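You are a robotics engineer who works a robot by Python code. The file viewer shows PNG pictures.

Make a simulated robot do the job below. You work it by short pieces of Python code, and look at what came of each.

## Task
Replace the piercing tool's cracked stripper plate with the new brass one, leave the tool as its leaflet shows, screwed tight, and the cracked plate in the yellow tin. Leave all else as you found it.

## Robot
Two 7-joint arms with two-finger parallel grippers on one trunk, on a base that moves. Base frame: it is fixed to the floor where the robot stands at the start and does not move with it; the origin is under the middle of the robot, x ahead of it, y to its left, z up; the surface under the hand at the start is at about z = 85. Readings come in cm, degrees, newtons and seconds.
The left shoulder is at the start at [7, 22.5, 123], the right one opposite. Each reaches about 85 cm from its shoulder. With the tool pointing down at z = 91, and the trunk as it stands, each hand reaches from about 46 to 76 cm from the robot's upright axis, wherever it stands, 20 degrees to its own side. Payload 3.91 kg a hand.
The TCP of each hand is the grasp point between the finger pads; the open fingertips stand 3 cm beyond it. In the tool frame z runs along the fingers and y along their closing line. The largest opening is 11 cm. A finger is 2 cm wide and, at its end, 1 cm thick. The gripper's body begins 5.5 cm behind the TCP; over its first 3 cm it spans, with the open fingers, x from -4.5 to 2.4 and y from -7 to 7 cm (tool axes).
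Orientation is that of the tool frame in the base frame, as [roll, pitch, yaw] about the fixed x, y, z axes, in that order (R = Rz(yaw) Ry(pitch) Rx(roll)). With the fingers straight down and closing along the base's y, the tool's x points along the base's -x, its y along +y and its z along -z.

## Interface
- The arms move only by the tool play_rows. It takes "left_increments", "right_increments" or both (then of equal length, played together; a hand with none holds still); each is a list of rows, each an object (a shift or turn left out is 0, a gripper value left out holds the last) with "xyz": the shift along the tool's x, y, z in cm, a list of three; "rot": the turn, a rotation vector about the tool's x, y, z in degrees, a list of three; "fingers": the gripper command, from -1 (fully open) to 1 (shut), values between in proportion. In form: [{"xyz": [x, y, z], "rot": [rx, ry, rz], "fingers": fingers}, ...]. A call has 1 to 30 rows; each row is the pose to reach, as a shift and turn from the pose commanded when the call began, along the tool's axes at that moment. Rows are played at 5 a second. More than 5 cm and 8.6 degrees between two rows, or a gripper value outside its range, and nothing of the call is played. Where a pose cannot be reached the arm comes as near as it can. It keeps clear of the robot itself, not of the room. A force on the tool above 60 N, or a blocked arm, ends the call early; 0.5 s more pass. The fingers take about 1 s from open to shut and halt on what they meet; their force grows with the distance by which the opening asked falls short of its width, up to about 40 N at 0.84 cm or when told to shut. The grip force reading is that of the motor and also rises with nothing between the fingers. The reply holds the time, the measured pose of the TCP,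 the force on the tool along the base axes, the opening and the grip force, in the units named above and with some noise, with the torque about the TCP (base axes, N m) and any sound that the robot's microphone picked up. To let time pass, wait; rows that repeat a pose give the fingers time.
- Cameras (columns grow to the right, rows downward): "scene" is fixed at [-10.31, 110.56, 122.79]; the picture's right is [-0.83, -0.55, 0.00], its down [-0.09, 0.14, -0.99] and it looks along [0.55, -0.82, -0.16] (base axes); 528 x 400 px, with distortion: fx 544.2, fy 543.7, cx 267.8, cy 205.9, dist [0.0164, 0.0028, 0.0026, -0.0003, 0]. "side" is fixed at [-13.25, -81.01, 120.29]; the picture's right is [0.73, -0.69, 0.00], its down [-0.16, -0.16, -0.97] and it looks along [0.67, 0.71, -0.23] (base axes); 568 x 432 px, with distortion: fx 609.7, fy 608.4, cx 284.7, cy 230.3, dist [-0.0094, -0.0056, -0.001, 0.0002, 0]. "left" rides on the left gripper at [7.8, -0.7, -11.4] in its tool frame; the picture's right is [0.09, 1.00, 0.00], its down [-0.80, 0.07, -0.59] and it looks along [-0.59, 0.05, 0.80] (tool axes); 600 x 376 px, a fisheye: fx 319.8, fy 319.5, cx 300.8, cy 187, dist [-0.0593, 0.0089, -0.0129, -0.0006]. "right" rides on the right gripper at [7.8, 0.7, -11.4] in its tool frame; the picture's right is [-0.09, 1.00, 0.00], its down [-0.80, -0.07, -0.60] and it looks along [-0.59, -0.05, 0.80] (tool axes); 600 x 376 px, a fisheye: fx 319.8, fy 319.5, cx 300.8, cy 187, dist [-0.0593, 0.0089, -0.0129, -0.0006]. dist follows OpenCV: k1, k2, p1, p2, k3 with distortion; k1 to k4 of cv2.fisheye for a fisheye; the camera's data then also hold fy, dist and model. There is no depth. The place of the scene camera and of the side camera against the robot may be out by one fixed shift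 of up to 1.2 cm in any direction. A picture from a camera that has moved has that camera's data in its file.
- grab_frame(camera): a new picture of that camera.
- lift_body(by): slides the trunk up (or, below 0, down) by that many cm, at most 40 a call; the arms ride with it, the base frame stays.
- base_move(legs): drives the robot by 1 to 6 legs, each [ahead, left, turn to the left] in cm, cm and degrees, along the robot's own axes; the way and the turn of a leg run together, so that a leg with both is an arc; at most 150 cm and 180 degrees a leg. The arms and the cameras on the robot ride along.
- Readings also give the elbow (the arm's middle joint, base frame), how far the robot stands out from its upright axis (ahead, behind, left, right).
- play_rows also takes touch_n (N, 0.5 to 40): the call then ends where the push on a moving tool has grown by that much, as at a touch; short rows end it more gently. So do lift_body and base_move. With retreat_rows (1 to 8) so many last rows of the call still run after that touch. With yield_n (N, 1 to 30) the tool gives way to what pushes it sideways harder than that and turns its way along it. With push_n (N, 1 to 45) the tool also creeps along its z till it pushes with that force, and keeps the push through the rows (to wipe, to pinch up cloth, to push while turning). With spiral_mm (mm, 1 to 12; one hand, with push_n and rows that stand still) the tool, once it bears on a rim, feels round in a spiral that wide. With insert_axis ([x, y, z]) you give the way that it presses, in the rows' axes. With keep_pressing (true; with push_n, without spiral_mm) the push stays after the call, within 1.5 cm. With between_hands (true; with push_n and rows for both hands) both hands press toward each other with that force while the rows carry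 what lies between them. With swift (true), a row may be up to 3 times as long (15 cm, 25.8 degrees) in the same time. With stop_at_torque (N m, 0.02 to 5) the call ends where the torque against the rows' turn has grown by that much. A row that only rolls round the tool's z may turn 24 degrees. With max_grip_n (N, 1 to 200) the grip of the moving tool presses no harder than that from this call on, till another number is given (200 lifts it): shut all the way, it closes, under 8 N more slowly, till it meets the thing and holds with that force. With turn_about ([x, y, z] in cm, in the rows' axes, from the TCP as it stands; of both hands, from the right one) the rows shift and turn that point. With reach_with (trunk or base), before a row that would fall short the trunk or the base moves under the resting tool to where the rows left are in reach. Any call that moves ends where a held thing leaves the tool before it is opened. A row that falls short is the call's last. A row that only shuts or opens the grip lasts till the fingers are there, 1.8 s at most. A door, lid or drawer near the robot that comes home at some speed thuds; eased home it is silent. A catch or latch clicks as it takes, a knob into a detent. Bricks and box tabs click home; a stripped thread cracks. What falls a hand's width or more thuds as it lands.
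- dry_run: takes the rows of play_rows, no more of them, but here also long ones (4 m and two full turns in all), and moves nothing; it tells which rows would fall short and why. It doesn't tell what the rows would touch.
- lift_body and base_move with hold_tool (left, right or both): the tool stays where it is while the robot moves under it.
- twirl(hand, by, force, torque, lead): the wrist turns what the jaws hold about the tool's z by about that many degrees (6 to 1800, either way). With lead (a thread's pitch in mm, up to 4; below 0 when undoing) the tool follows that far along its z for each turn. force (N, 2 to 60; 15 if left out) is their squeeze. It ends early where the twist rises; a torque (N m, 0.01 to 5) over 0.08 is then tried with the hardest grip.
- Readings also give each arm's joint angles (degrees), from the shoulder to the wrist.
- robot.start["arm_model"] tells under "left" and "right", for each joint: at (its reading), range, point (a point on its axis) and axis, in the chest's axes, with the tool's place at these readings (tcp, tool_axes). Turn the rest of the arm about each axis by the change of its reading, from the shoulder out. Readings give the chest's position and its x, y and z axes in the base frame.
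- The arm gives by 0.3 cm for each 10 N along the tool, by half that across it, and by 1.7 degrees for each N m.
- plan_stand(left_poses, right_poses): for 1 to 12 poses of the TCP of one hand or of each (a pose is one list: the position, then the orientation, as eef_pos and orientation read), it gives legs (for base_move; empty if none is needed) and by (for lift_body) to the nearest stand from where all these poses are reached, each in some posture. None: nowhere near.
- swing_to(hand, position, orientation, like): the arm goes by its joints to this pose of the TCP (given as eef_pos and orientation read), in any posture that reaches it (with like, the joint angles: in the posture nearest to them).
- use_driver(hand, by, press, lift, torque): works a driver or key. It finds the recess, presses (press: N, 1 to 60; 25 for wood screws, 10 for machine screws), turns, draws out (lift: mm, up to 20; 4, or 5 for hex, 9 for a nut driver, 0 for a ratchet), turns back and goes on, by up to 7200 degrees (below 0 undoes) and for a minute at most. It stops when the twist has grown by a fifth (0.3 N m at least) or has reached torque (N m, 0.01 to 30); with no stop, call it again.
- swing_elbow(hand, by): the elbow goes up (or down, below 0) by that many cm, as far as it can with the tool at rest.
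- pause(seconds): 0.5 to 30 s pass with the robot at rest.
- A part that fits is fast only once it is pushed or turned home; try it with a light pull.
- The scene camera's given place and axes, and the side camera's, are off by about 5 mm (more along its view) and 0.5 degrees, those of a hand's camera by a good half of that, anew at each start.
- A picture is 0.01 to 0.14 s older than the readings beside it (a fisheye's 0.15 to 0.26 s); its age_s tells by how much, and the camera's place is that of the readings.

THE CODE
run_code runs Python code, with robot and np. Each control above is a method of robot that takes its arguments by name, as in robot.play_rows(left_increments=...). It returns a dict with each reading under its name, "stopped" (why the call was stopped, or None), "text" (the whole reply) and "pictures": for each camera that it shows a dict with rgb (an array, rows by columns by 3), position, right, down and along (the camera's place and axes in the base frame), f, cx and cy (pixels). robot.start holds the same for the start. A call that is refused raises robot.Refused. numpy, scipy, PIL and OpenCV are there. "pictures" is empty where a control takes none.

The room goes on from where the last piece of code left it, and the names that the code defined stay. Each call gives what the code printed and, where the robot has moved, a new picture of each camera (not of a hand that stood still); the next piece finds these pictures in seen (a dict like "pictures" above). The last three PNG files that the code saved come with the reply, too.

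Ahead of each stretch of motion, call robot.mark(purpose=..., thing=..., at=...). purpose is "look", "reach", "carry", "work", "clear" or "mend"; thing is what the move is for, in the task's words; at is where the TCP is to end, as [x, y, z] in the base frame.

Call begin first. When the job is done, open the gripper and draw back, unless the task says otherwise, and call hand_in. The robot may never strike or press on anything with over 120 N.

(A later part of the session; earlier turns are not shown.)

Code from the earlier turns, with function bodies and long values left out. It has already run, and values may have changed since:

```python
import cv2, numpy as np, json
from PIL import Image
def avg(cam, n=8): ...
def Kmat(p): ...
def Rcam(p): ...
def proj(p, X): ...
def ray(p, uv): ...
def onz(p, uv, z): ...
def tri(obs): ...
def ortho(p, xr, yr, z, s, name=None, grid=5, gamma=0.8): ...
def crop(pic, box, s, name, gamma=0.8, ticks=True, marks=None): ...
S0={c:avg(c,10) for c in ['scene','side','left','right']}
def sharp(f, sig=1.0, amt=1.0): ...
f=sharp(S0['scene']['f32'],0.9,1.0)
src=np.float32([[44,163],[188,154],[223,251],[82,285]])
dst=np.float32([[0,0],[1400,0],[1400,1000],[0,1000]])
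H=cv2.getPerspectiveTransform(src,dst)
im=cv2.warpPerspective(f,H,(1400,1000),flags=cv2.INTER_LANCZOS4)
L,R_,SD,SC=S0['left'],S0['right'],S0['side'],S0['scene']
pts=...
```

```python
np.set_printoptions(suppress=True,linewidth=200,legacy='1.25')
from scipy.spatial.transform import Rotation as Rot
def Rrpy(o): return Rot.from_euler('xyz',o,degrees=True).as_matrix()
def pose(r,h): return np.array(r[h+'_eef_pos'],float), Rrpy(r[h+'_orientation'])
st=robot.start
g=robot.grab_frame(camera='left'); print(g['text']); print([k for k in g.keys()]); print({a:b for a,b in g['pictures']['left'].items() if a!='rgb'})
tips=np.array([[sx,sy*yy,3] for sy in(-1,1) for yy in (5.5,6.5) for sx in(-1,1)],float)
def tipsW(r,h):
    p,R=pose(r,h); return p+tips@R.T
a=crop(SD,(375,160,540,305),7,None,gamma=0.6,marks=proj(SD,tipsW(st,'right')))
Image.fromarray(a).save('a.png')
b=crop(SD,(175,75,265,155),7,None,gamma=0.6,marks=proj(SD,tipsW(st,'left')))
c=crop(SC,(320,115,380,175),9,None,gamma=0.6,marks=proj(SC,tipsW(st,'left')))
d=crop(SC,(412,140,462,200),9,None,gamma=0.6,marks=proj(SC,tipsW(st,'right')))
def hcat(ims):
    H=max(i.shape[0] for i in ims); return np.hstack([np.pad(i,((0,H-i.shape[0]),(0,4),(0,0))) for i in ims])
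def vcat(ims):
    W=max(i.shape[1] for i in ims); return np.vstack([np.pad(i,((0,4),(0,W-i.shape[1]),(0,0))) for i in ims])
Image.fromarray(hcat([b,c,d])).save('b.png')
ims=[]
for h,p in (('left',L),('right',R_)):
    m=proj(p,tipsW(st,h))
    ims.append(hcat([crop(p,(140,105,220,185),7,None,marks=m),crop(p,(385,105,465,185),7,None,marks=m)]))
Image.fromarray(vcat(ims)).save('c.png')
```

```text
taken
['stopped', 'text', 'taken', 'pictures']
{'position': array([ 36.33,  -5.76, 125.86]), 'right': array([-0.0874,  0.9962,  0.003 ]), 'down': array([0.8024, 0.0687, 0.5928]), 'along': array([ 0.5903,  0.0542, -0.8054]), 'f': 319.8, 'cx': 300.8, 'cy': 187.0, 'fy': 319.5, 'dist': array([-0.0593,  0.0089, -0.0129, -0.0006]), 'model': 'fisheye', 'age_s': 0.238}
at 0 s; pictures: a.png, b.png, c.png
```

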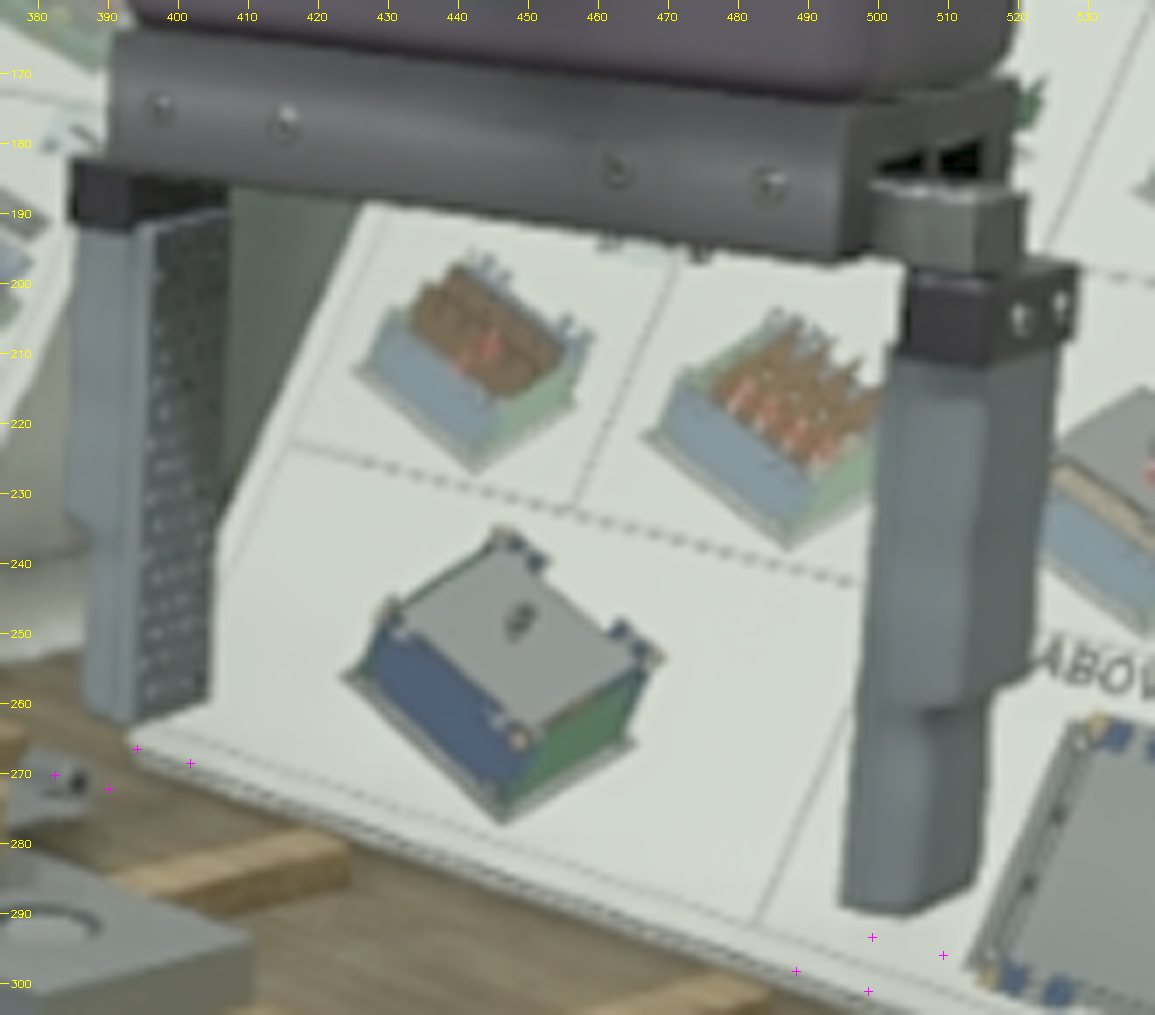

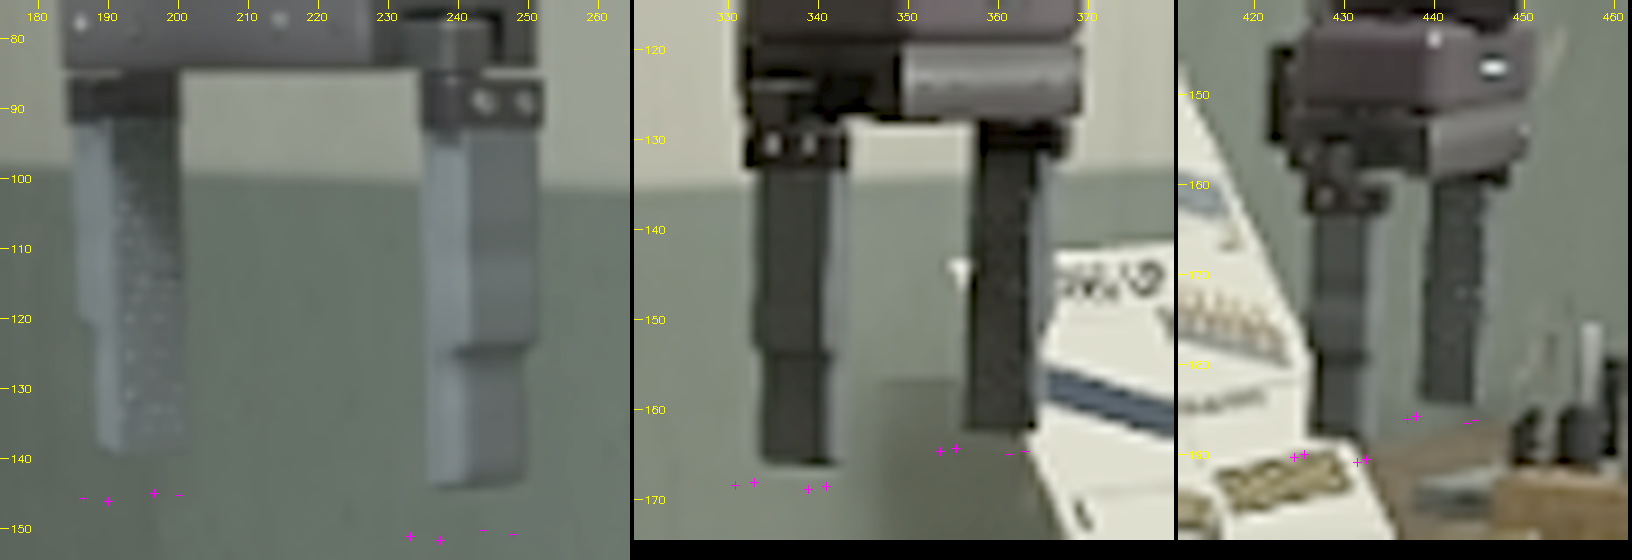

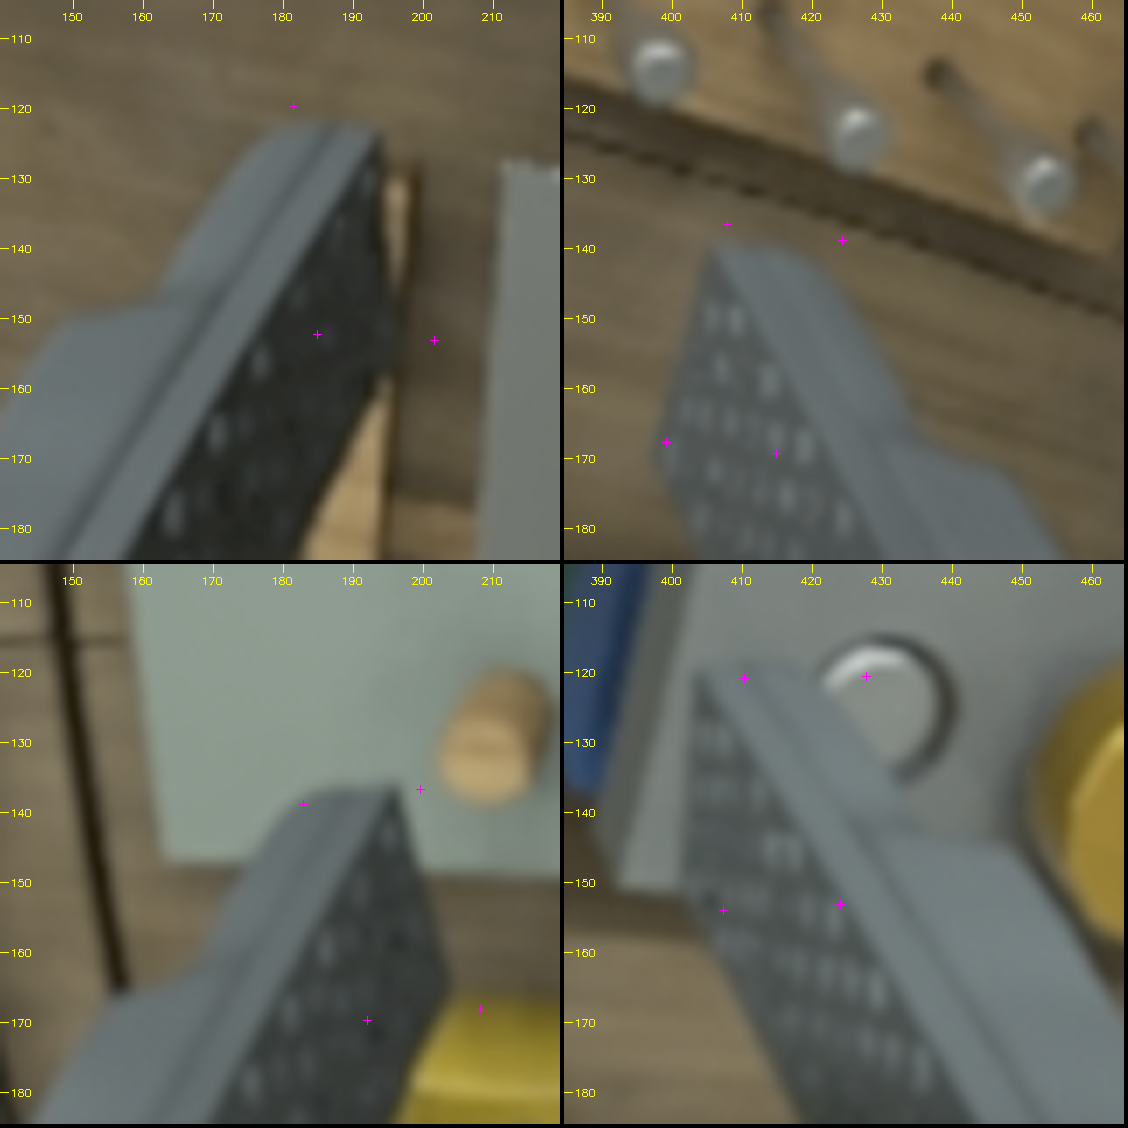

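```python
a=crop(SC,(125,250,260,305),9,None,gamma=0.6)
b=crop(SD,(195,220,300,270),11,None,gamma=0.6)
Image.fromarray(vcat([a,b])).save('a.png')
a=crop(L,(0,85,200,215),6,None,gamma=0.7)
b=crop(L,(350,170,510,245),6,None,gamma=0.7)
Image.fromarray(vcat([a,b])).save('b.png')
a=crop(SD,(380,280,568,432),6,'c.png',gamma=0.6)
```

```text
at 0 s; pictures: a.png, b.png, c.png
```

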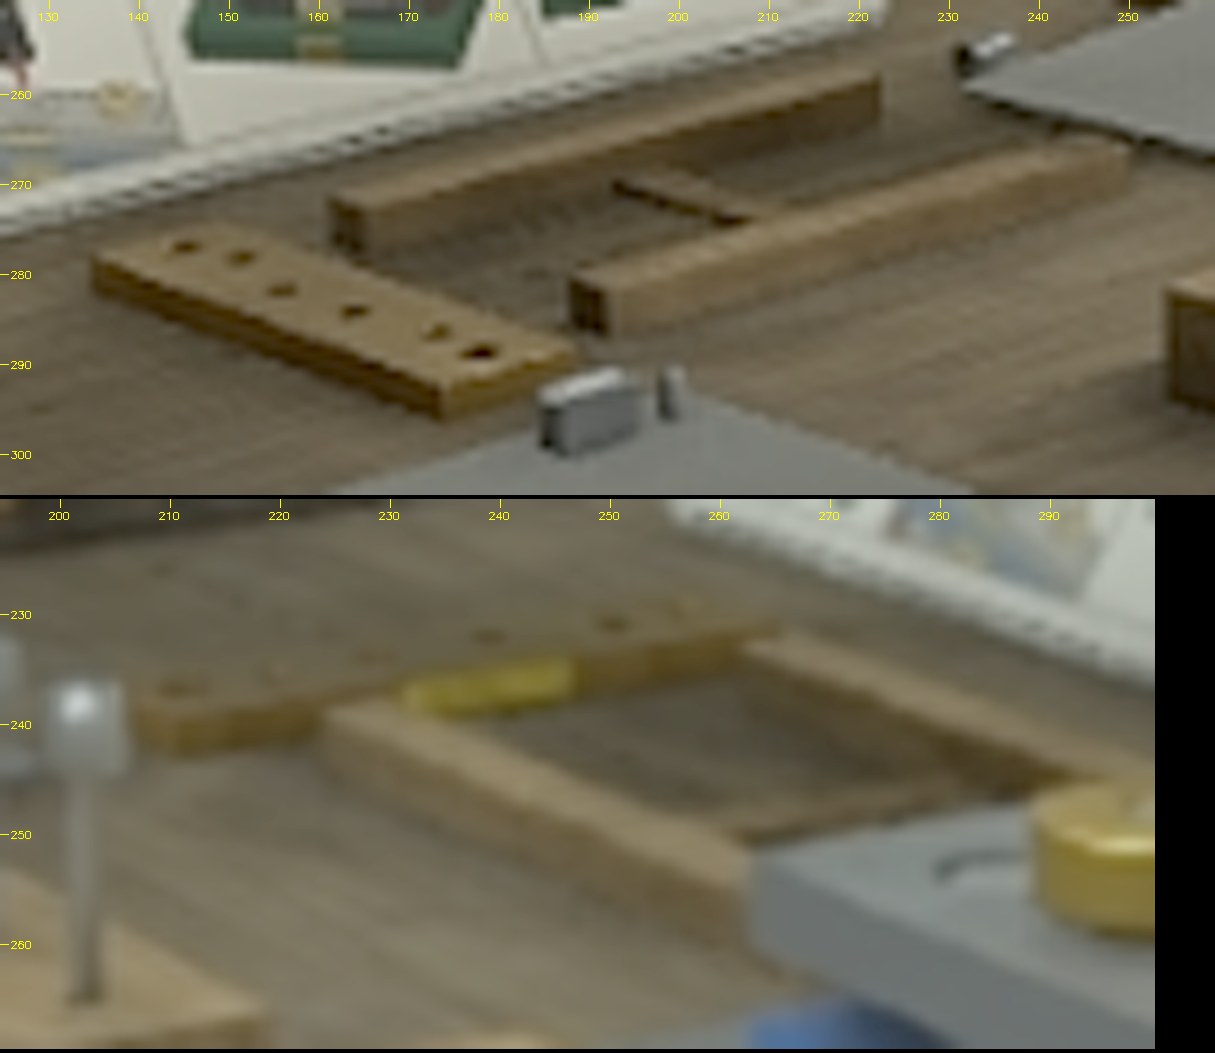

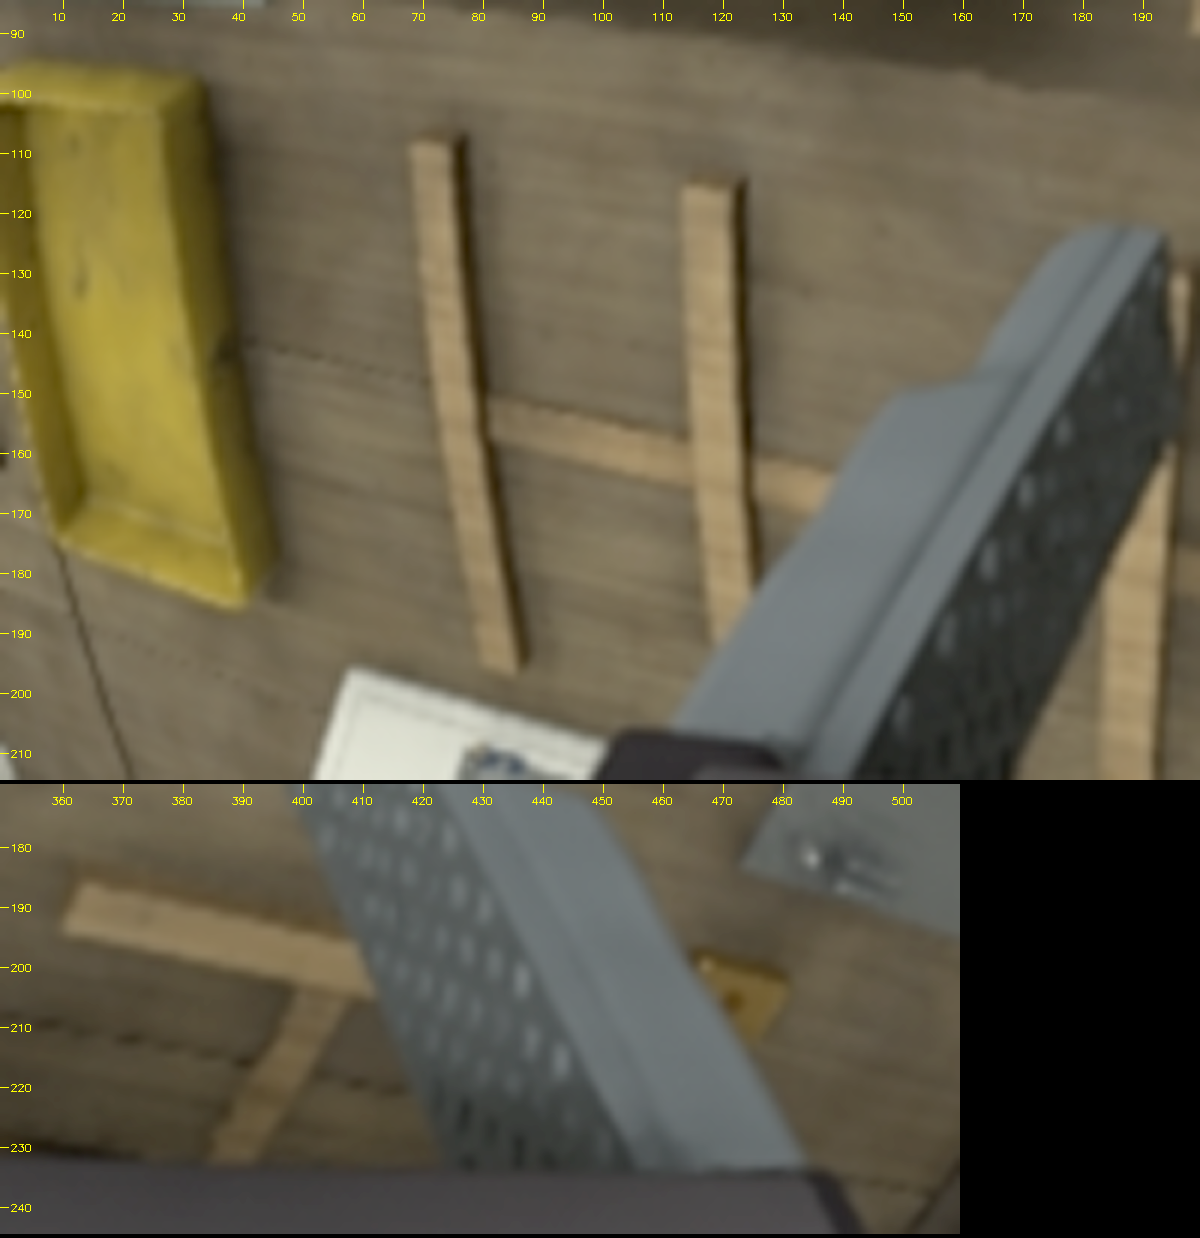

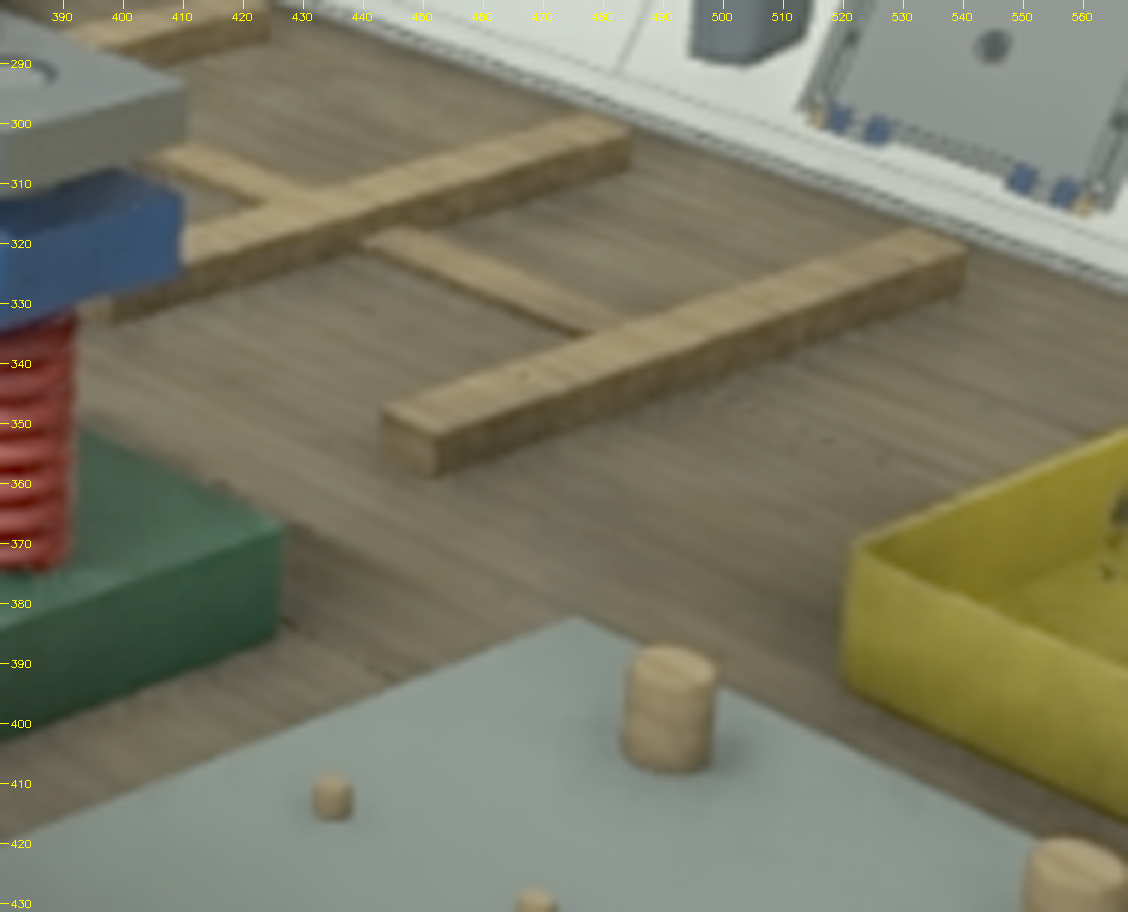

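```python
from scipy.optimize import least_squares
CAMS=['scene','side','left','right']
CAL={c:np.zeros(6) for c in CAMS}
def corr(p,cam,c=None,extra=None):
    c=CAL[cam] if c is None else c
    if extra is not None: c=c+extra
    R=Rcam(p); q=dict(p)
    q['position']=np.array(p['position'])+c[:3]@R
    R2=Rot.from_rotvec(np.radians(c[3:])).as_matrix().T@R
    q['right'],q['down'],q['along']=R2
    return q
VIEWS={'sc0':(SC,'scene'),'sd0':(SD,'side'),'l0':(L,'left'),'r0':(R_,'right')}
# tool model: u along the length (to the left), v to the back, z height
TP=dict(x=40.6,y=-32,yaw=-10,z0=85.5,zb=87.7,bl=12,bw=5.2,gl=12,gw=2.25,zg=97.3,zgb=96.1,zbt=95.4,zbb=93.9,nut=6.4,zn=98.8,zs=101.6,pil=9.5,zp=97.3,
        dl=7.8,dw=2.5,zd=89.5,sl=7.6,sw=2.0,zsb=90.4,zst=91.2,dow=6.5,zdow=92.7)
def T2W(t,v,u,z):
    a=np.radians(t['yaw']); return np.array([t['x']+v*np.cos(a)-u*np.sin(a), t['y']+v*np.sin(a)+u*np.cos(a), z])
def toolpt(t,name):
    if name in('nutL','nutR'): return T2W(t,0,t['nut']*(1 if name[-1]=='L' else -1),t['zn'])
    if name in('pilL','pilR'): return T2W(t,0,t['pil']*(1 if name[-1]=='L' else -1),t['zp'])
    if name in('dowL','dowR'): return T2W(t,0,t['dow']*(1 if name[-1]=='L' else -1),t['zdow'])
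    if name=='shank': return T2W(t,0,0,t['zs'])
    part,c=name.split('_')
    l,w,zt,zb={'g':('gl','gw','zg','zgb'),'blue':('gl','gw','zbt','zbb'),'base':('bl','bw','zb','z0'),'die':('dl','dw','zd','zb'),'str':('sl','sw','zst','zsb')}[part]
    return T2W(t,t[w]*(-1 if c[0]=='F' else 1),t[l]*(1 if c[1]=='L' else -1),t[zb] if c[-1]=='b' else t[zt])
OBS=[]  # (view, kind, name/point, uv, sigma)
def addT(name,**kw):
    for v,uv in kw.items(): OBS.append((v,'T',name,uv,0.7))
def addF(name,**kw):
    for v,uv in kw.items(): OBS.append((v,'F',name,uv,0.8))
def addK(view,X,uv,s=0.8): OBS.append((view,'K',np.array(X),uv,s))
addT('nutR',r0=(473.5,141),l0=(25.8,55),sd0=(362.5,271.5),sc0=(413.8,201.5))
addT('nutL',r0=(569,161),l0=(97.5,55.8),sd0=(299.5,247.5),sc0=(389.5,207))
addT('shank',r0=(547,171),l0=(42,62),sd0=(329,237.5),sc0=(402.3,193.5))
addT('g_FR',r0=(406,92.5),l0=(13,37.5),sd0=(380.5,301.5),sc0=(430.3,205.3))
addT('g_FL',r0=(592,141.5),l0=(151.5,33.5),sd0=(262.5,253.3),sc0=(385.8,216))
addT('g_BR',r0=(392.5,150.7),sd0=(410.5,293.5))
addT('g_BL',r0=(578,176.5),l0=(147.5,77.5),sc0=(370.3,213.5))
addT('g_FRb',sd0=(380.3,312.5),r0=(401.3,87)); addT('g_FLb',sd0=(262.5,260.5),l0=(155.5,33))
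addT('pilR',r0=(430,125),sd0=(381,291.8)); addT('pilL',l0=(129.3,54))
addT('base_FR',r0=(380,26.5),sd0=(355,392.5),sc0=(438.5,240.5))
addT('base_FL',r0=(553,80.5),sd0=(244.5,323.5),sc0=(393.5,255.5))
addT('base_BR',r0=(363,130.5),sd0=(426.5,367)); addT('base_BL',l0=(175.5,76.5),sc0=(359,248))
addT('base_FRb',r0=(374.5,25),sd0=(355,412.3),sc0=(438.3,247.5)); addT('base_FLb',sd0=(244.5,339.5),sc0=(393.5,264.3)); addT('base_BRb',sd0=(425.8,384.5))
addT('blue_FRb',r0=(392.7,77),sd0=(379.5,334.5)); addT('blue_FR',sd0=(379.7,319.3),sc0=(429.7,213)); addT('blue_BR',sd0=(409.7,311.5)); addT('blue_BRb',sd0=(409.3,324.5))
addT('blue_FL',sd0=(262.5,268),sc0=(385.3,223.7)); addT('blue_FLb',sd0=(262.7,277.7),sc0=(385.3,230.3),l0=(164.5,29.5))
addT('die_FRb',r0=(421.5,63),sd0=(347,368.5)); addT('die_FR',sd0=(347,357.3),r0=(425.5,66)); addT('die_FL',sd0=(278.8,319.7),r0=(532,96),sc0=(395.3,243.3)); addT('die_FLb',sd0=(278.8,328.5),l0=(151.3,15),sc0=(395.3,249))
addT('str_FRb',r0=(428,76),sd0=(352.7,349)); addT('str_FR',sd0=(352.7,341.7)); addT('str_FL',sd0=(284,305.7)); addT('str_FLb',sd0=(284,311.7))
addT('dowR',sd0=(359.3,325)); addT('dowL',sd0=(299.7,296.5),sc0=(389.5,230.7))
addF('matBL',r0=(323.3,155.3),sd0=(475.3,382),l0=(44,85))
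addF('pegL',r0=(284.3,136.3),sd0=(491.5,390.5),l0=(24,72.5))
addF('pegR',r0=(209.3,132.7),sd0=(559,423),l0=(4.7,72.5))
addF('rail1Rn',sd0=(452.3,352),l0=(68,108.3),r0=(374.5,187.3)); addF('rail1Ln',sd0=(443,347.7),l0=(75,108.3),r0=(385.7,188))
addF('rail1Rf',sd0=(540.5,321),l0=(80,195.5)); addF('rail2Rf',sd0=(484.5,301.3))
addF('tinNL',sd0=(522,370),l0=(26.5,102.5),r0=(285.5,186))
addF('brNL',sc0=(173.7,292.3),l0=(481,202.7)); addF('brNR',sc0=(188.8,288.7),sd0=(212.3,238.7),l0=(466,198.3))
addF('rail3nL',sc0=(191.7,281.7),sd0=(224.3,238.7))
addF('rail3nR',sc0=(250,266),l0=(363.3,186))
OBS=[o for o in OBS if not (o[1]=='F' and o[2]=='rail2Rf')]
def tw(r,h,t):
    p,R=pose(r,h); return p+R@np.array(t,float)
# tool pose consistent with the picture's camera pose (less noise)
CAMTOOL={}
for h,p in(('left',L),('right',R_)):
    pp,R=pose(st,h); print(h,(p['position']-pp)@R, Rcam(p)@R)
for v,h,d in (('l0','left',{(1,-5.5):(193.3,123.3),(-1,-5.5):(196.3,156.5),(1,5.5):(405.3,140),(-1,5.5):(397.5,170.5)}),
              ('r0','right',{(1,-5.5):(196.3,136.5),(-1,-5.5):(204,165.5),(1,5.5):(403.5,119.3),(-1,5.5):(401,151.5)}),
              ('sd0','right',{(1,5.5):(394,263),(-1,5.5):(404.7,259.7),(1,-5.5):(494.7,289)}),
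              ('sd0','left',{(1,5.5):(192,139),(-1,5.5):(200.7,138),(1,-5.5):(235.5,144)}),
              ('sc0','left',{(-1,-5.5):(356.3,162.3),(1,-5.5):(364,162.5),(-1,6.4):(333.5,166)}),
              ('sc0','right',{(-1,-5.5):(438,184),(1,-5.5):(444.5,184.3)})):
    for (x,y),uv in d.items(): addK(v,tw(st,h,(x,y,3)),uv,1.5 if v in('l0','r0') else 0.8)
FP={}
VX={}
def solve(verbose=True,thr=1.8):
    global TP
    tk=list(TP); fn=sorted({o[2] for o in OBS if o[1]=='F'}); vs=[v for v in VIEWS if VIEWS[v][1] in('left','right')]
    for n in fn:
        if n not in FP: FP[n]=tri([(corr(*VIEWS[o[0]]),o[3]) for o in OBS if o[1]=='F' and o[2]==n])[0]
    x0=np.r_[np.concatenate([CAL[c] for c in CAMS]),np.zeros(3),[TP[k] for k in tk],np.concatenate([FP[n] for n in fn]),np.concatenate([VX.get(v,np.zeros(6)) for v in vs])]
    tp0=np.array([TP[k] for k in tk])
    def unpack(x):
        cal={c:x[6*i:6*i+6] for i,c in enumerate(CAMS)}; sh=x[24:27]; t=dict(zip(tk,x[27:27+len(tk)])); i0=27+len(tk)
        f={n:x[i0+3*i:i0+3*i+3] for i,n in enumerate(fn)}; i0+=3*len(fn)
        e={v:x[i0+6*i:i0+6*i+6] for i,v in enumerate(vs)}
        return cal,sh,t,f,e
    byv={v:[o for o in OBS if o[0]==v] for v in VIEWS}
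    def res(x,det=False):
        cal,sh,t,f,e=unpack(x); r=[]; D=[]
        for v,(p,cam) in VIEWS.items():
            if not byv[v]: continue
            q=corr(p,cam,cal[cam],e.get(v))
            X=np.array([toolpt(t,o[2]) if o[1]=='T' else f[o[2]] if o[1]=='F' else o[2] for o in byv[v]])
            d=proj(q,X)-np.array([o[3] for o in byv[v]])
            r.append((d/np.array([o[4] for o in byv[v]])[:,None]).ravel())
            if det: D+=[(o[0],o[2],np.round(dd,1)) for o,dd in zip(byv[v],d)]
        if det: return D
        for c in CAMS:
            if c in('scene','side'):
                w=cal[c][:3]-Rcam(S0[c])@sh; r.append(w/np.array([.4,.4,.8])); r.append(cal[c][3:]/0.4)
            else: r.append(cal[c][:3]/0.25); r.append(cal[c][3:]/0.3)
        r.append(sh/0.7); r.append((x[27:27+len(tk)]-tp0)/3)
        for v in vs: r.append(e[v][:3]/0.03); r.append(e[v][3:]/0.06)
        return np.concatenate(r)
    s=least_squares(res,x0,loss='soft_l1',f_scale=1.5)
    cal,sh,t,f,e=unpack(s.x); CAL.update(cal); TP=t; FP.update(f); VX.update(e)
    cov=np.linalg.inv(s.jac.T@s.jac); sd=np.sqrt(np.diag(cov))
    if verbose:
        for c in CAMS: print(c,np.round(cal[c],2))
        print({k:(round(t[k],2),round(sd[27+i],2)) for i,k in enumerate(tk)})
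        print({n:np.round(f[n],2).tolist() for n in fn})
        D=res(s.x,True); print('rms',np.sqrt(np.mean([d[2]**2 for d in D]))); print([d for d in D if np.abs(d[2]).max()>thr])
solve()
```

```text
left [  7.9103738   -0.84983584 -11.55395886] [[ 0.08740994  0.99620319 -0.0009562 ]
 [-0.80032585  0.06973941 -0.59547648]
 [-0.59310777  0.05279783  0.80342793]]
right [  7.9007105    0.45617053 -11.41544927] [[-0.08615999  0.99625186  0.00088841]
 [-0.80028493 -0.06866226 -0.59551841]
 [-0.5932922  -0.0519691   0.80327625]]
scene [-0.52  0.26 -0.37 -0.23  0.03 -0.32]
side [-0.12  0.57  0.54 -0.32 -0.14  0.28]
left [ 0.2  -0.21  0.07 -0.12  0.03  0.01]
right [ 0.26  0.15 -0.33  0.05  0.15  0.24]
{'x': (40.65, 0.05), 'y': (-31.57, 0.04), 'yaw': (-9.81, 0.11), 'z0': (85.0, 0.1), 'zb': (87.39, 0.08), 'bl': (11.95, 0.04), 'bw': (5.44, 0.04), 'gl': (11.97, 0.03), 'gw': (2.26, 0.02), 'zg': (97.05, 0.06), 'zgb': (95.88, 0.07), 'zbt': (94.96, 0.08), 'zbb': (93.39, 0.07), 'nut': (6.41, 0.05), 'zn': (98.55, 0.06), 'zs': (101.29, 0.07), 'pil': (9.56, 0.07), 'zp': (96.98, 0.1), 'dl': (7.25, 0.04), 'dw': (2.72, 0.04), 'zd': (88.86, 0.09), 'sl': (7.25, 0.06), 'sw': (1.95, 0.05), 'zsb': (89.72, 0.09), 'zst': (90.64, 0.09), 'dow': (6.1, 0.1), 'zdow': (91.89, 0.09)}
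{'brNL': [66.44, 31.1, 85.74], 'brNR': [65.86, 27.11, 85.69], 'matBL': [47.77, -48.47, 85.6], 'pegL': [44.07, -52.38, 87.37], 'pegR': [42.75, -60.2, 87.34], 'rail1Ln': [52.75, -40.97, 85.94], 'rail1Rf': [70.98, -45.75, 85.99], 'rail1Rn': [52.53, -42.48, 85.96], 'rail3nL': [67.45, 24.44, 86.22], 'rail3nR': [64.29, 6.82, 86.12], 'tinNL': [49.94, -52.9, 87.89]}
rms 0.5097842680977905
[]
at 0 s; pictures: none, as the robot has not moved
```

```python
def C(v): return corr(VIEWS[v][0],VIEWS[v][1],None,VX.get(v))
print('brass',onz(C('sc0'),[(173.7,292.3),(188.8,288.7),(135,278.3),(149,274.3)],85.85))
print('holes',onz(C('sc0'),[(177.8,288.6),(173.3,286.4),(164,284.1),(156,281.8),(151.3,278.1),(145.2,276.9)],85.85))
print('tin',onz(C('l0'),[(26.5,102.5),(40.5,185.5),(8.5,175)],87.9),onz(C('r0'),[(285.5,186),(199,179)],87.9))
print('rails',onz(C('l0'),[(71.5,108.3),(83,196),(117,115.5),(196,130)],86))
print('rail3',onz(C('sc0'),[(161,272.3),(165,273),(222.3,258),(188,280.7),(191.7,281.7)],86.1))
print('leaflet',onz(C('sc0'),[(223,252),(125,275)],85.1),onz(C('l0'),[(57.5,195.5),(100,207)],85.1))
def try_(f,**k):
    try:
        r=f(**k); return r['text'] if isinstance(r,dict) else r
    except Exception as e: return 'ERR '+str(e)
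br=[73.3,28.1,88.2,180,0,172]; tl=[40.65,-31.57,92.5,180,0,80]; tl2=[40.65,-31.57,92.5,180,0,-100]; tin=[58,-60,88.5,180,0,170]; up=[40.65,-31.57,96.5,180,0,-100]
print('B ',try_(robot.plan_stand,left_poses=[br,tl],right_poses=[up,tin]))
print('Lall',try_(robot.plan_stand,left_poses=[br,tl,tin],right_poses=[up]))
print('Rall',try_(robot.plan_stand,right_poses=[br,tl,tin],left_poses=[[40.65,-31.57,96.5,180,0,80]]))
print('Ltin',try_(robot.plan_stand,left_poses=[tl,tin],right_poses=[up]))
print('Rbr',try_(robot.plan_stand,right_poses=[br]))
```

```text
brass [[66.37411345 31.24586959 85.85      ]
 [65.37359043 27.70131188 85.85      ]
 [80.35276304 28.94705147 85.85      ]
 [80.02359689 24.97000075 85.85      ]]
holes [[67.34516029 28.96585476 85.85      ]
 [69.17253257 28.40274781 85.85      ]
 [71.9582656  28.36111259 85.85      ]
 [74.58243935 28.15620953 85.85      ]
 [77.43682823 26.7785793  85.85      ]
 [79.24698513 26.90223969 85.85      ]]
tin [[ 49.74410865 -52.4213683   87.9       ]
 [ 68.1257456  -55.87617053  87.9       ]
 [ 66.22971016 -68.59742994  87.9       ]] [[ 49.95098025 -52.91179562  87.9       ]
 [ 48.04054287 -62.63601246  87.9       ]]
rails [[ 52.59502246 -41.72058288  86.        ]
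 [ 71.2017855  -45.12980405  86.        ]
 [ 54.25727285 -31.9861462   86.        ]
 [ 56.55616653 -18.70106585  86.        ]]
rail3 [[78.28456296 22.85080911 86.1       ]
 [77.11945592 22.73842691 86.1       ]
 [74.48512955  4.75603321 86.1       ]
 [68.75892135 24.170935   86.1       ]
 [67.59961985 24.25869993 86.1       ]]
leaflet [[80.57319403 -3.23336872 85.1       ]
 [86.08637047 26.7696757  85.1       ]] [[ 72.73832838 -54.47485343  85.1       ]
 [ 74.39756603 -42.2138156   85.1       ]]
B  legs: [[15.0, -15.0, 0.0], [0.0, 0.0, -15.0]]
by: -20.0
Lall legs: [[22.5, -15.0, 0.0], [0.0, 0.0, -60.0]]
by: 10.0
Rall legs: None
by: None
Ltin legs: [[22.5, -30.0, 0.0], [0.0, 0.0, -60.0]]
by: 20.0
Rbr legs: [[30.0, 22.5, 0.0]]
by: 0.0
at 0 s; pictures: scene, side
```

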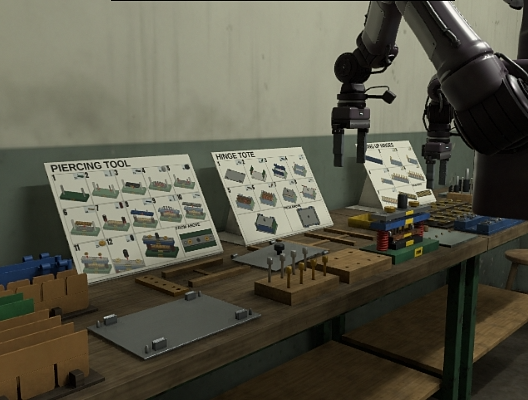

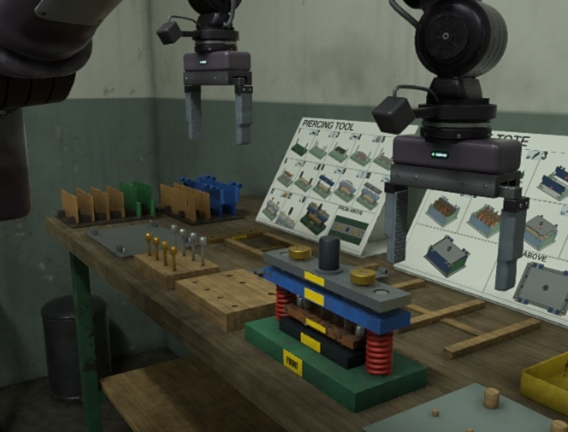

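```python
AM=st['arm_model']
def fk(h,q,chest=None,full=False):
    m=AM[h]; R=np.eye(3); t=np.zeros(3); P=[];A=[]
    for i in range(7):
        a=np.array(m['axis'][i]); a=a/np.linalg.norm(a); p=np.array(m['point'][i])
        P.append(R@p+t); A.append(R@a)
        Ri=Rot.from_rotvec(a*np.radians(q[i]-m['at'][i])).as_matrix()
        t=R@(p-Ri@p)+t; R=R@Ri
    pos=R@np.array(m['tcp'])+t; Rt=R@np.array(m['tool_axes']).T
    cp,cR=chest if chest is not None else (np.array(st['chest position']),np.array(st['chest axes']).T)
    if full: return cp+cR@pos,cR@Rt,cp+np.array(P)@cR.T,np.array(A)@cR.T
    return cp+cR@pos,cR@Rt
def chest_at(x=0,y=0,hd=0,dz=0):
    R=Rot.from_euler('z',hd,degrees=True).as_matrix()
    return np.array([x,y,dz])+R@np.array(st['chest position']), R@np.array(st['chest axes']).T
def ik(h,p,R,q0,chest=None,w=0.002,it=60):
    rg=np.array(AM[h]['range']); q=np.clip(np.array(q0,float),rg[:,0]+1,rg[:,1]-1)
    for _ in range(it):
        pp,RR,P,A=fk(h,q,chest,True)
        e=np.r_[p-pp,Rot.from_matrix(R@RR.T).as_rotvec()*20]
        if np.linalg.norm(e)<0.01: break
        J=np.vstack([np.cross(A,pp-P).T,A.T*20])
        free=np.ones(7,bool)
        for k in range(3):
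            Jf=J*free; dq=Jf.T@np.linalg.solve(Jf@Jf.T+4*np.eye(6),e)
            dq=np.degrees(dq); dq*=min(1,15/max(np.abs(dq).max(),1e-9))
            bad=((q+dq<rg[:,0]+1)|(q+dq>rg[:,1]-1))&free
            if not bad.any(): break
            free&=~bad
        q=np.clip(q+dq,rg[:,0]+1,rg[:,1]-1)
    pp,RR=fk(h,q,chest)
    return q,np.linalg.norm(p-pp),np.degrees(np.linalg.norm(Rot.from_matrix(R@RR.T).as_rotvec()))
def Rdown(yaw,lean=0):  # lean>0: fingers point away from the camera's side
    return Rrpy([180,0,yaw])@Rot.from_euler('y',-lean,degrees=True).as_matrix()
def rows_to(cur,way,fing=None,dp=4.5,dr=8.0):
    p0,R0=cur; rows=[]; pa,Ra=p0,R0
    for (pb,Rb) in way:
        pb=np.array(pb,float); rv=Rot.from_matrix(Ra.T@Rb).as_rotvec()
        n=max(1,int(np.ceil(max(np.linalg.norm(pb-pa)/dp,np.degrees(np.linalg.norm(rv))/dr))))
        for k in range(1,n+1):
            p=pa+(pb-pa)*k/n; R=Ra@Rot.from_rotvec(rv*k/n).as_matrix()
            rows.append({'xyz':(R0.T@(p-p0)).tolist(),'rot':np.degrees(Rot.from_matrix(R0.T@R).as_rotvec()).tolist()})
        pa,Ra=pb,Rb
    return rows
cl,cr=pose(st,'left'),pose(st,'right')
for nm,h,way in [('L brass','left',[([73.3,28.1,100],Rdown(172)),([73.3,28.1,88.2],Rdown(172))]),
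                 ('L tool80','left',[([40.65,-31.57,108],Rdown(80)),([40.65,-31.57,92.5],Rdown(80))]),
                 ('R tool260','right',[([40.65,-31.57,108],Rdown(260)),([40.65,-31.57,96],Rdown(260))]),
                 ('R tool80','right',[([40.65,-31.57,108],Rdown(80)),([40.65,-31.57,96],Rdown(80))]),
                 ('R tin','right',[([58,-60,100],Rdown(170)),([58,-60,88.5],Rdown(170))])]:
    rows=rows_to(cl if h=='left' else cr,way,dp=6,dr=12)
    print(nm,len(rows),try_(robot.dry_run,**{h+'_increments':rows}))
```

```text
L brass 10 left hand would fall short: row 2, 3, 4, 5, 6, 7, 8, 9, 10 (row 2: joint 3, 7 at its end (1 is at the shoulder); short by 1.1 cm and 0.0 degrees; no clear posture reaches the last pose from here; it does with the base 10.0 cm ahead and 0.0 to the left; it does with the tool turned by [18.0, -24.0, 0.0] degrees about the base axes; with reach_with the robot looks for a place from which the rows are in reach)
L tool80 12 left hand would fall short: row 2, 3, 4, 5, 6, 7, 8, 9, 10, 11, 12 (row 2: the arm would meet the robot's body; short by 0.5 cm and 2.0 degrees; no clear posture reaches the last pose from here; it does with the base 0.0 cm ahead and -20.0 to the left; with reach_with the robot looks for a place from which the rows are in reach)
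R tool260 9 every row is in reach
R tool80 11 right hand would fall short: row 5, 6, 7, 8, 9, 10, 11 (row 5: joint 5, 7 at its end (1 is at the shoulder); short by 0.7 cm and 4.0 degrees; another posture of the arm reaches the last pose; with reach_with the robot looks for a place from which the rows are in reach)
R tin 6 right hand would fall short: row 5, 6 (row 5: joint 1, 2 at its end (1 is at the shoulder); short by 5.8 cm and 0.0 degrees; another posture of the arm reaches the last pose; with reach_with the robot looks for a place from which the rows are in reach)
at 0 s; pictures: scene, side
```

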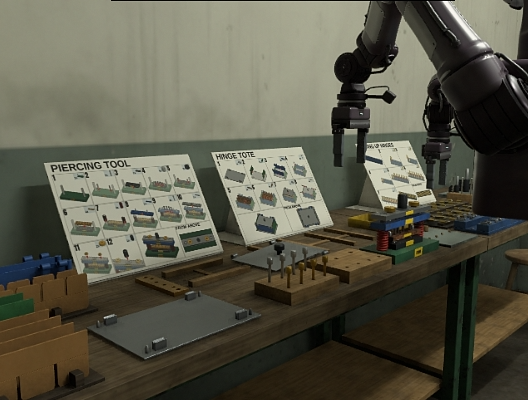

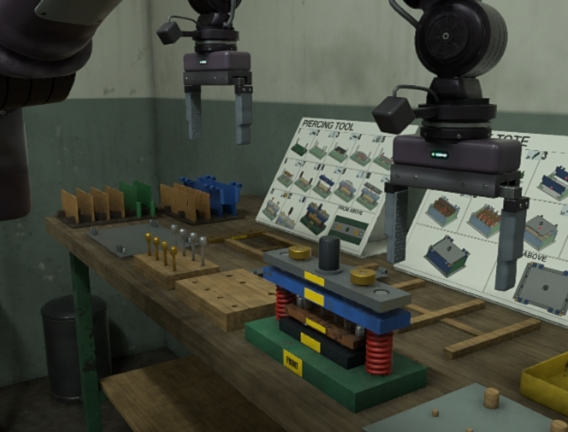

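```python
crop(SC,(230,250,528,400),4,'a.png',gamma=0.5)
crop(SD,(0,190,300,432),4,'b.png',gamma=0.5)
nb=np.array([np.cos(np.radians(-9.8)),np.sin(np.radians(-9.8)),0]); tb=np.array([-nb[1],nb[0],0])
rng=np.random.default_rng(0)
def ik_all(h,p,R,chest,n=25):
    rg=np.array(AM[h]['range']); out=[]
    for i in range(n):
        q0=rg[:,0]+(rg[:,1]-rg[:,0])*rng.random(7)
        q,ep,er=ik(h,np.array(p,float),R,q0,chest,it=50)
        if ep<0.05 and er<0.2: out.append(q)
    return out
def margin(h,q):
    rg=np.array(AM[h]['range']); return np.minimum(q-rg[:,0],rg[:,1]-q).min()
# radial reach of the left arm, tool down, by direction and height
import time; t0=time.time()
for dz in (10,0,-10):
  ch=chest_at(0,0,0,dz); sh=np.array([7,22.5])
  for ang in (-30,-15,0,30,60,75):
    best=None
    for rr in (68,66,64,62,60,58,55):
        p=[sh[0]+rr*np.cos(np.radians(ang)),sh[1]+rr*np.sin(np.radians(ang)),88.2]
        s=ik_all('left',p,Rdown(ang),ch,5)
        if s: best=(rr,np.round(s[0])); break
    print(dz,ang,best)
print(time.time()-t0)
```

```text
10 -30 (55, array([  87.,  -19., -146.,   46.,  -43.,   33.,  -39.]))
10 -15 (60, array([ 53., -13.,  -8.,  24.,  10., -77., 171.]))
10 0 (60, array([  64.,    4.,  -10.,    6.,  -28.,  -67., -152.]))
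10 30 (60, array([ 60.,  23.,  24.,   8.,  28., -68., 152.]))
10 60 (60, array([  60.,   55., -140.,   11.,  -28.,   59.,  -27.]))
10 75 (60, array([ 34.,  59.,  63.,   5.,  29., -67., 152.]))
0 -30 (58, array([  56.,  -20.,  -12.,   32.,  -71.,  -91., -116.]))
0 -15 (64, array([ 72., -16.,  -2.,   6.,  14., -79., 168.]))
0 0 (64, array([ 69.,  -1.,   1.,  13.,  10., -82., 171.]))
0 30 (64, array([  70.,   30.,    8.,    6.,  -14.,  -79., -168.]))
0 60 (64, array([  57.,   57.,   26.,    6.,  -14.,  -79., -167.]))
0 75 (64, array([  36.,   68.,   49.,    7.,  -15.,  -79., -167.]))
-10 -30 (58, array([  99.,  -17., -112.,   36.,  -82.,   25.,  -67.]))
-10 -15 (64, array([ 70., -16., -10.,  26.,  31., -98., 153.]))
-10 0 (64, array([  70.,    2.,    5.,   27.,  -30.,  -98., -154.]))
-10 30 (64, array([ 73.,  25.,   5.,  19.,  39., -95., 146.]))
-10 60 (64, array([  50.,   52.,   32.,   33.,   11., -100.,  170.]))
-10 75 (64, array([125.,  73., 136.,  27.,  30.,  70.,  26.]))
9.0601327419281
at 0 s; pictures: a.png, b.png
```

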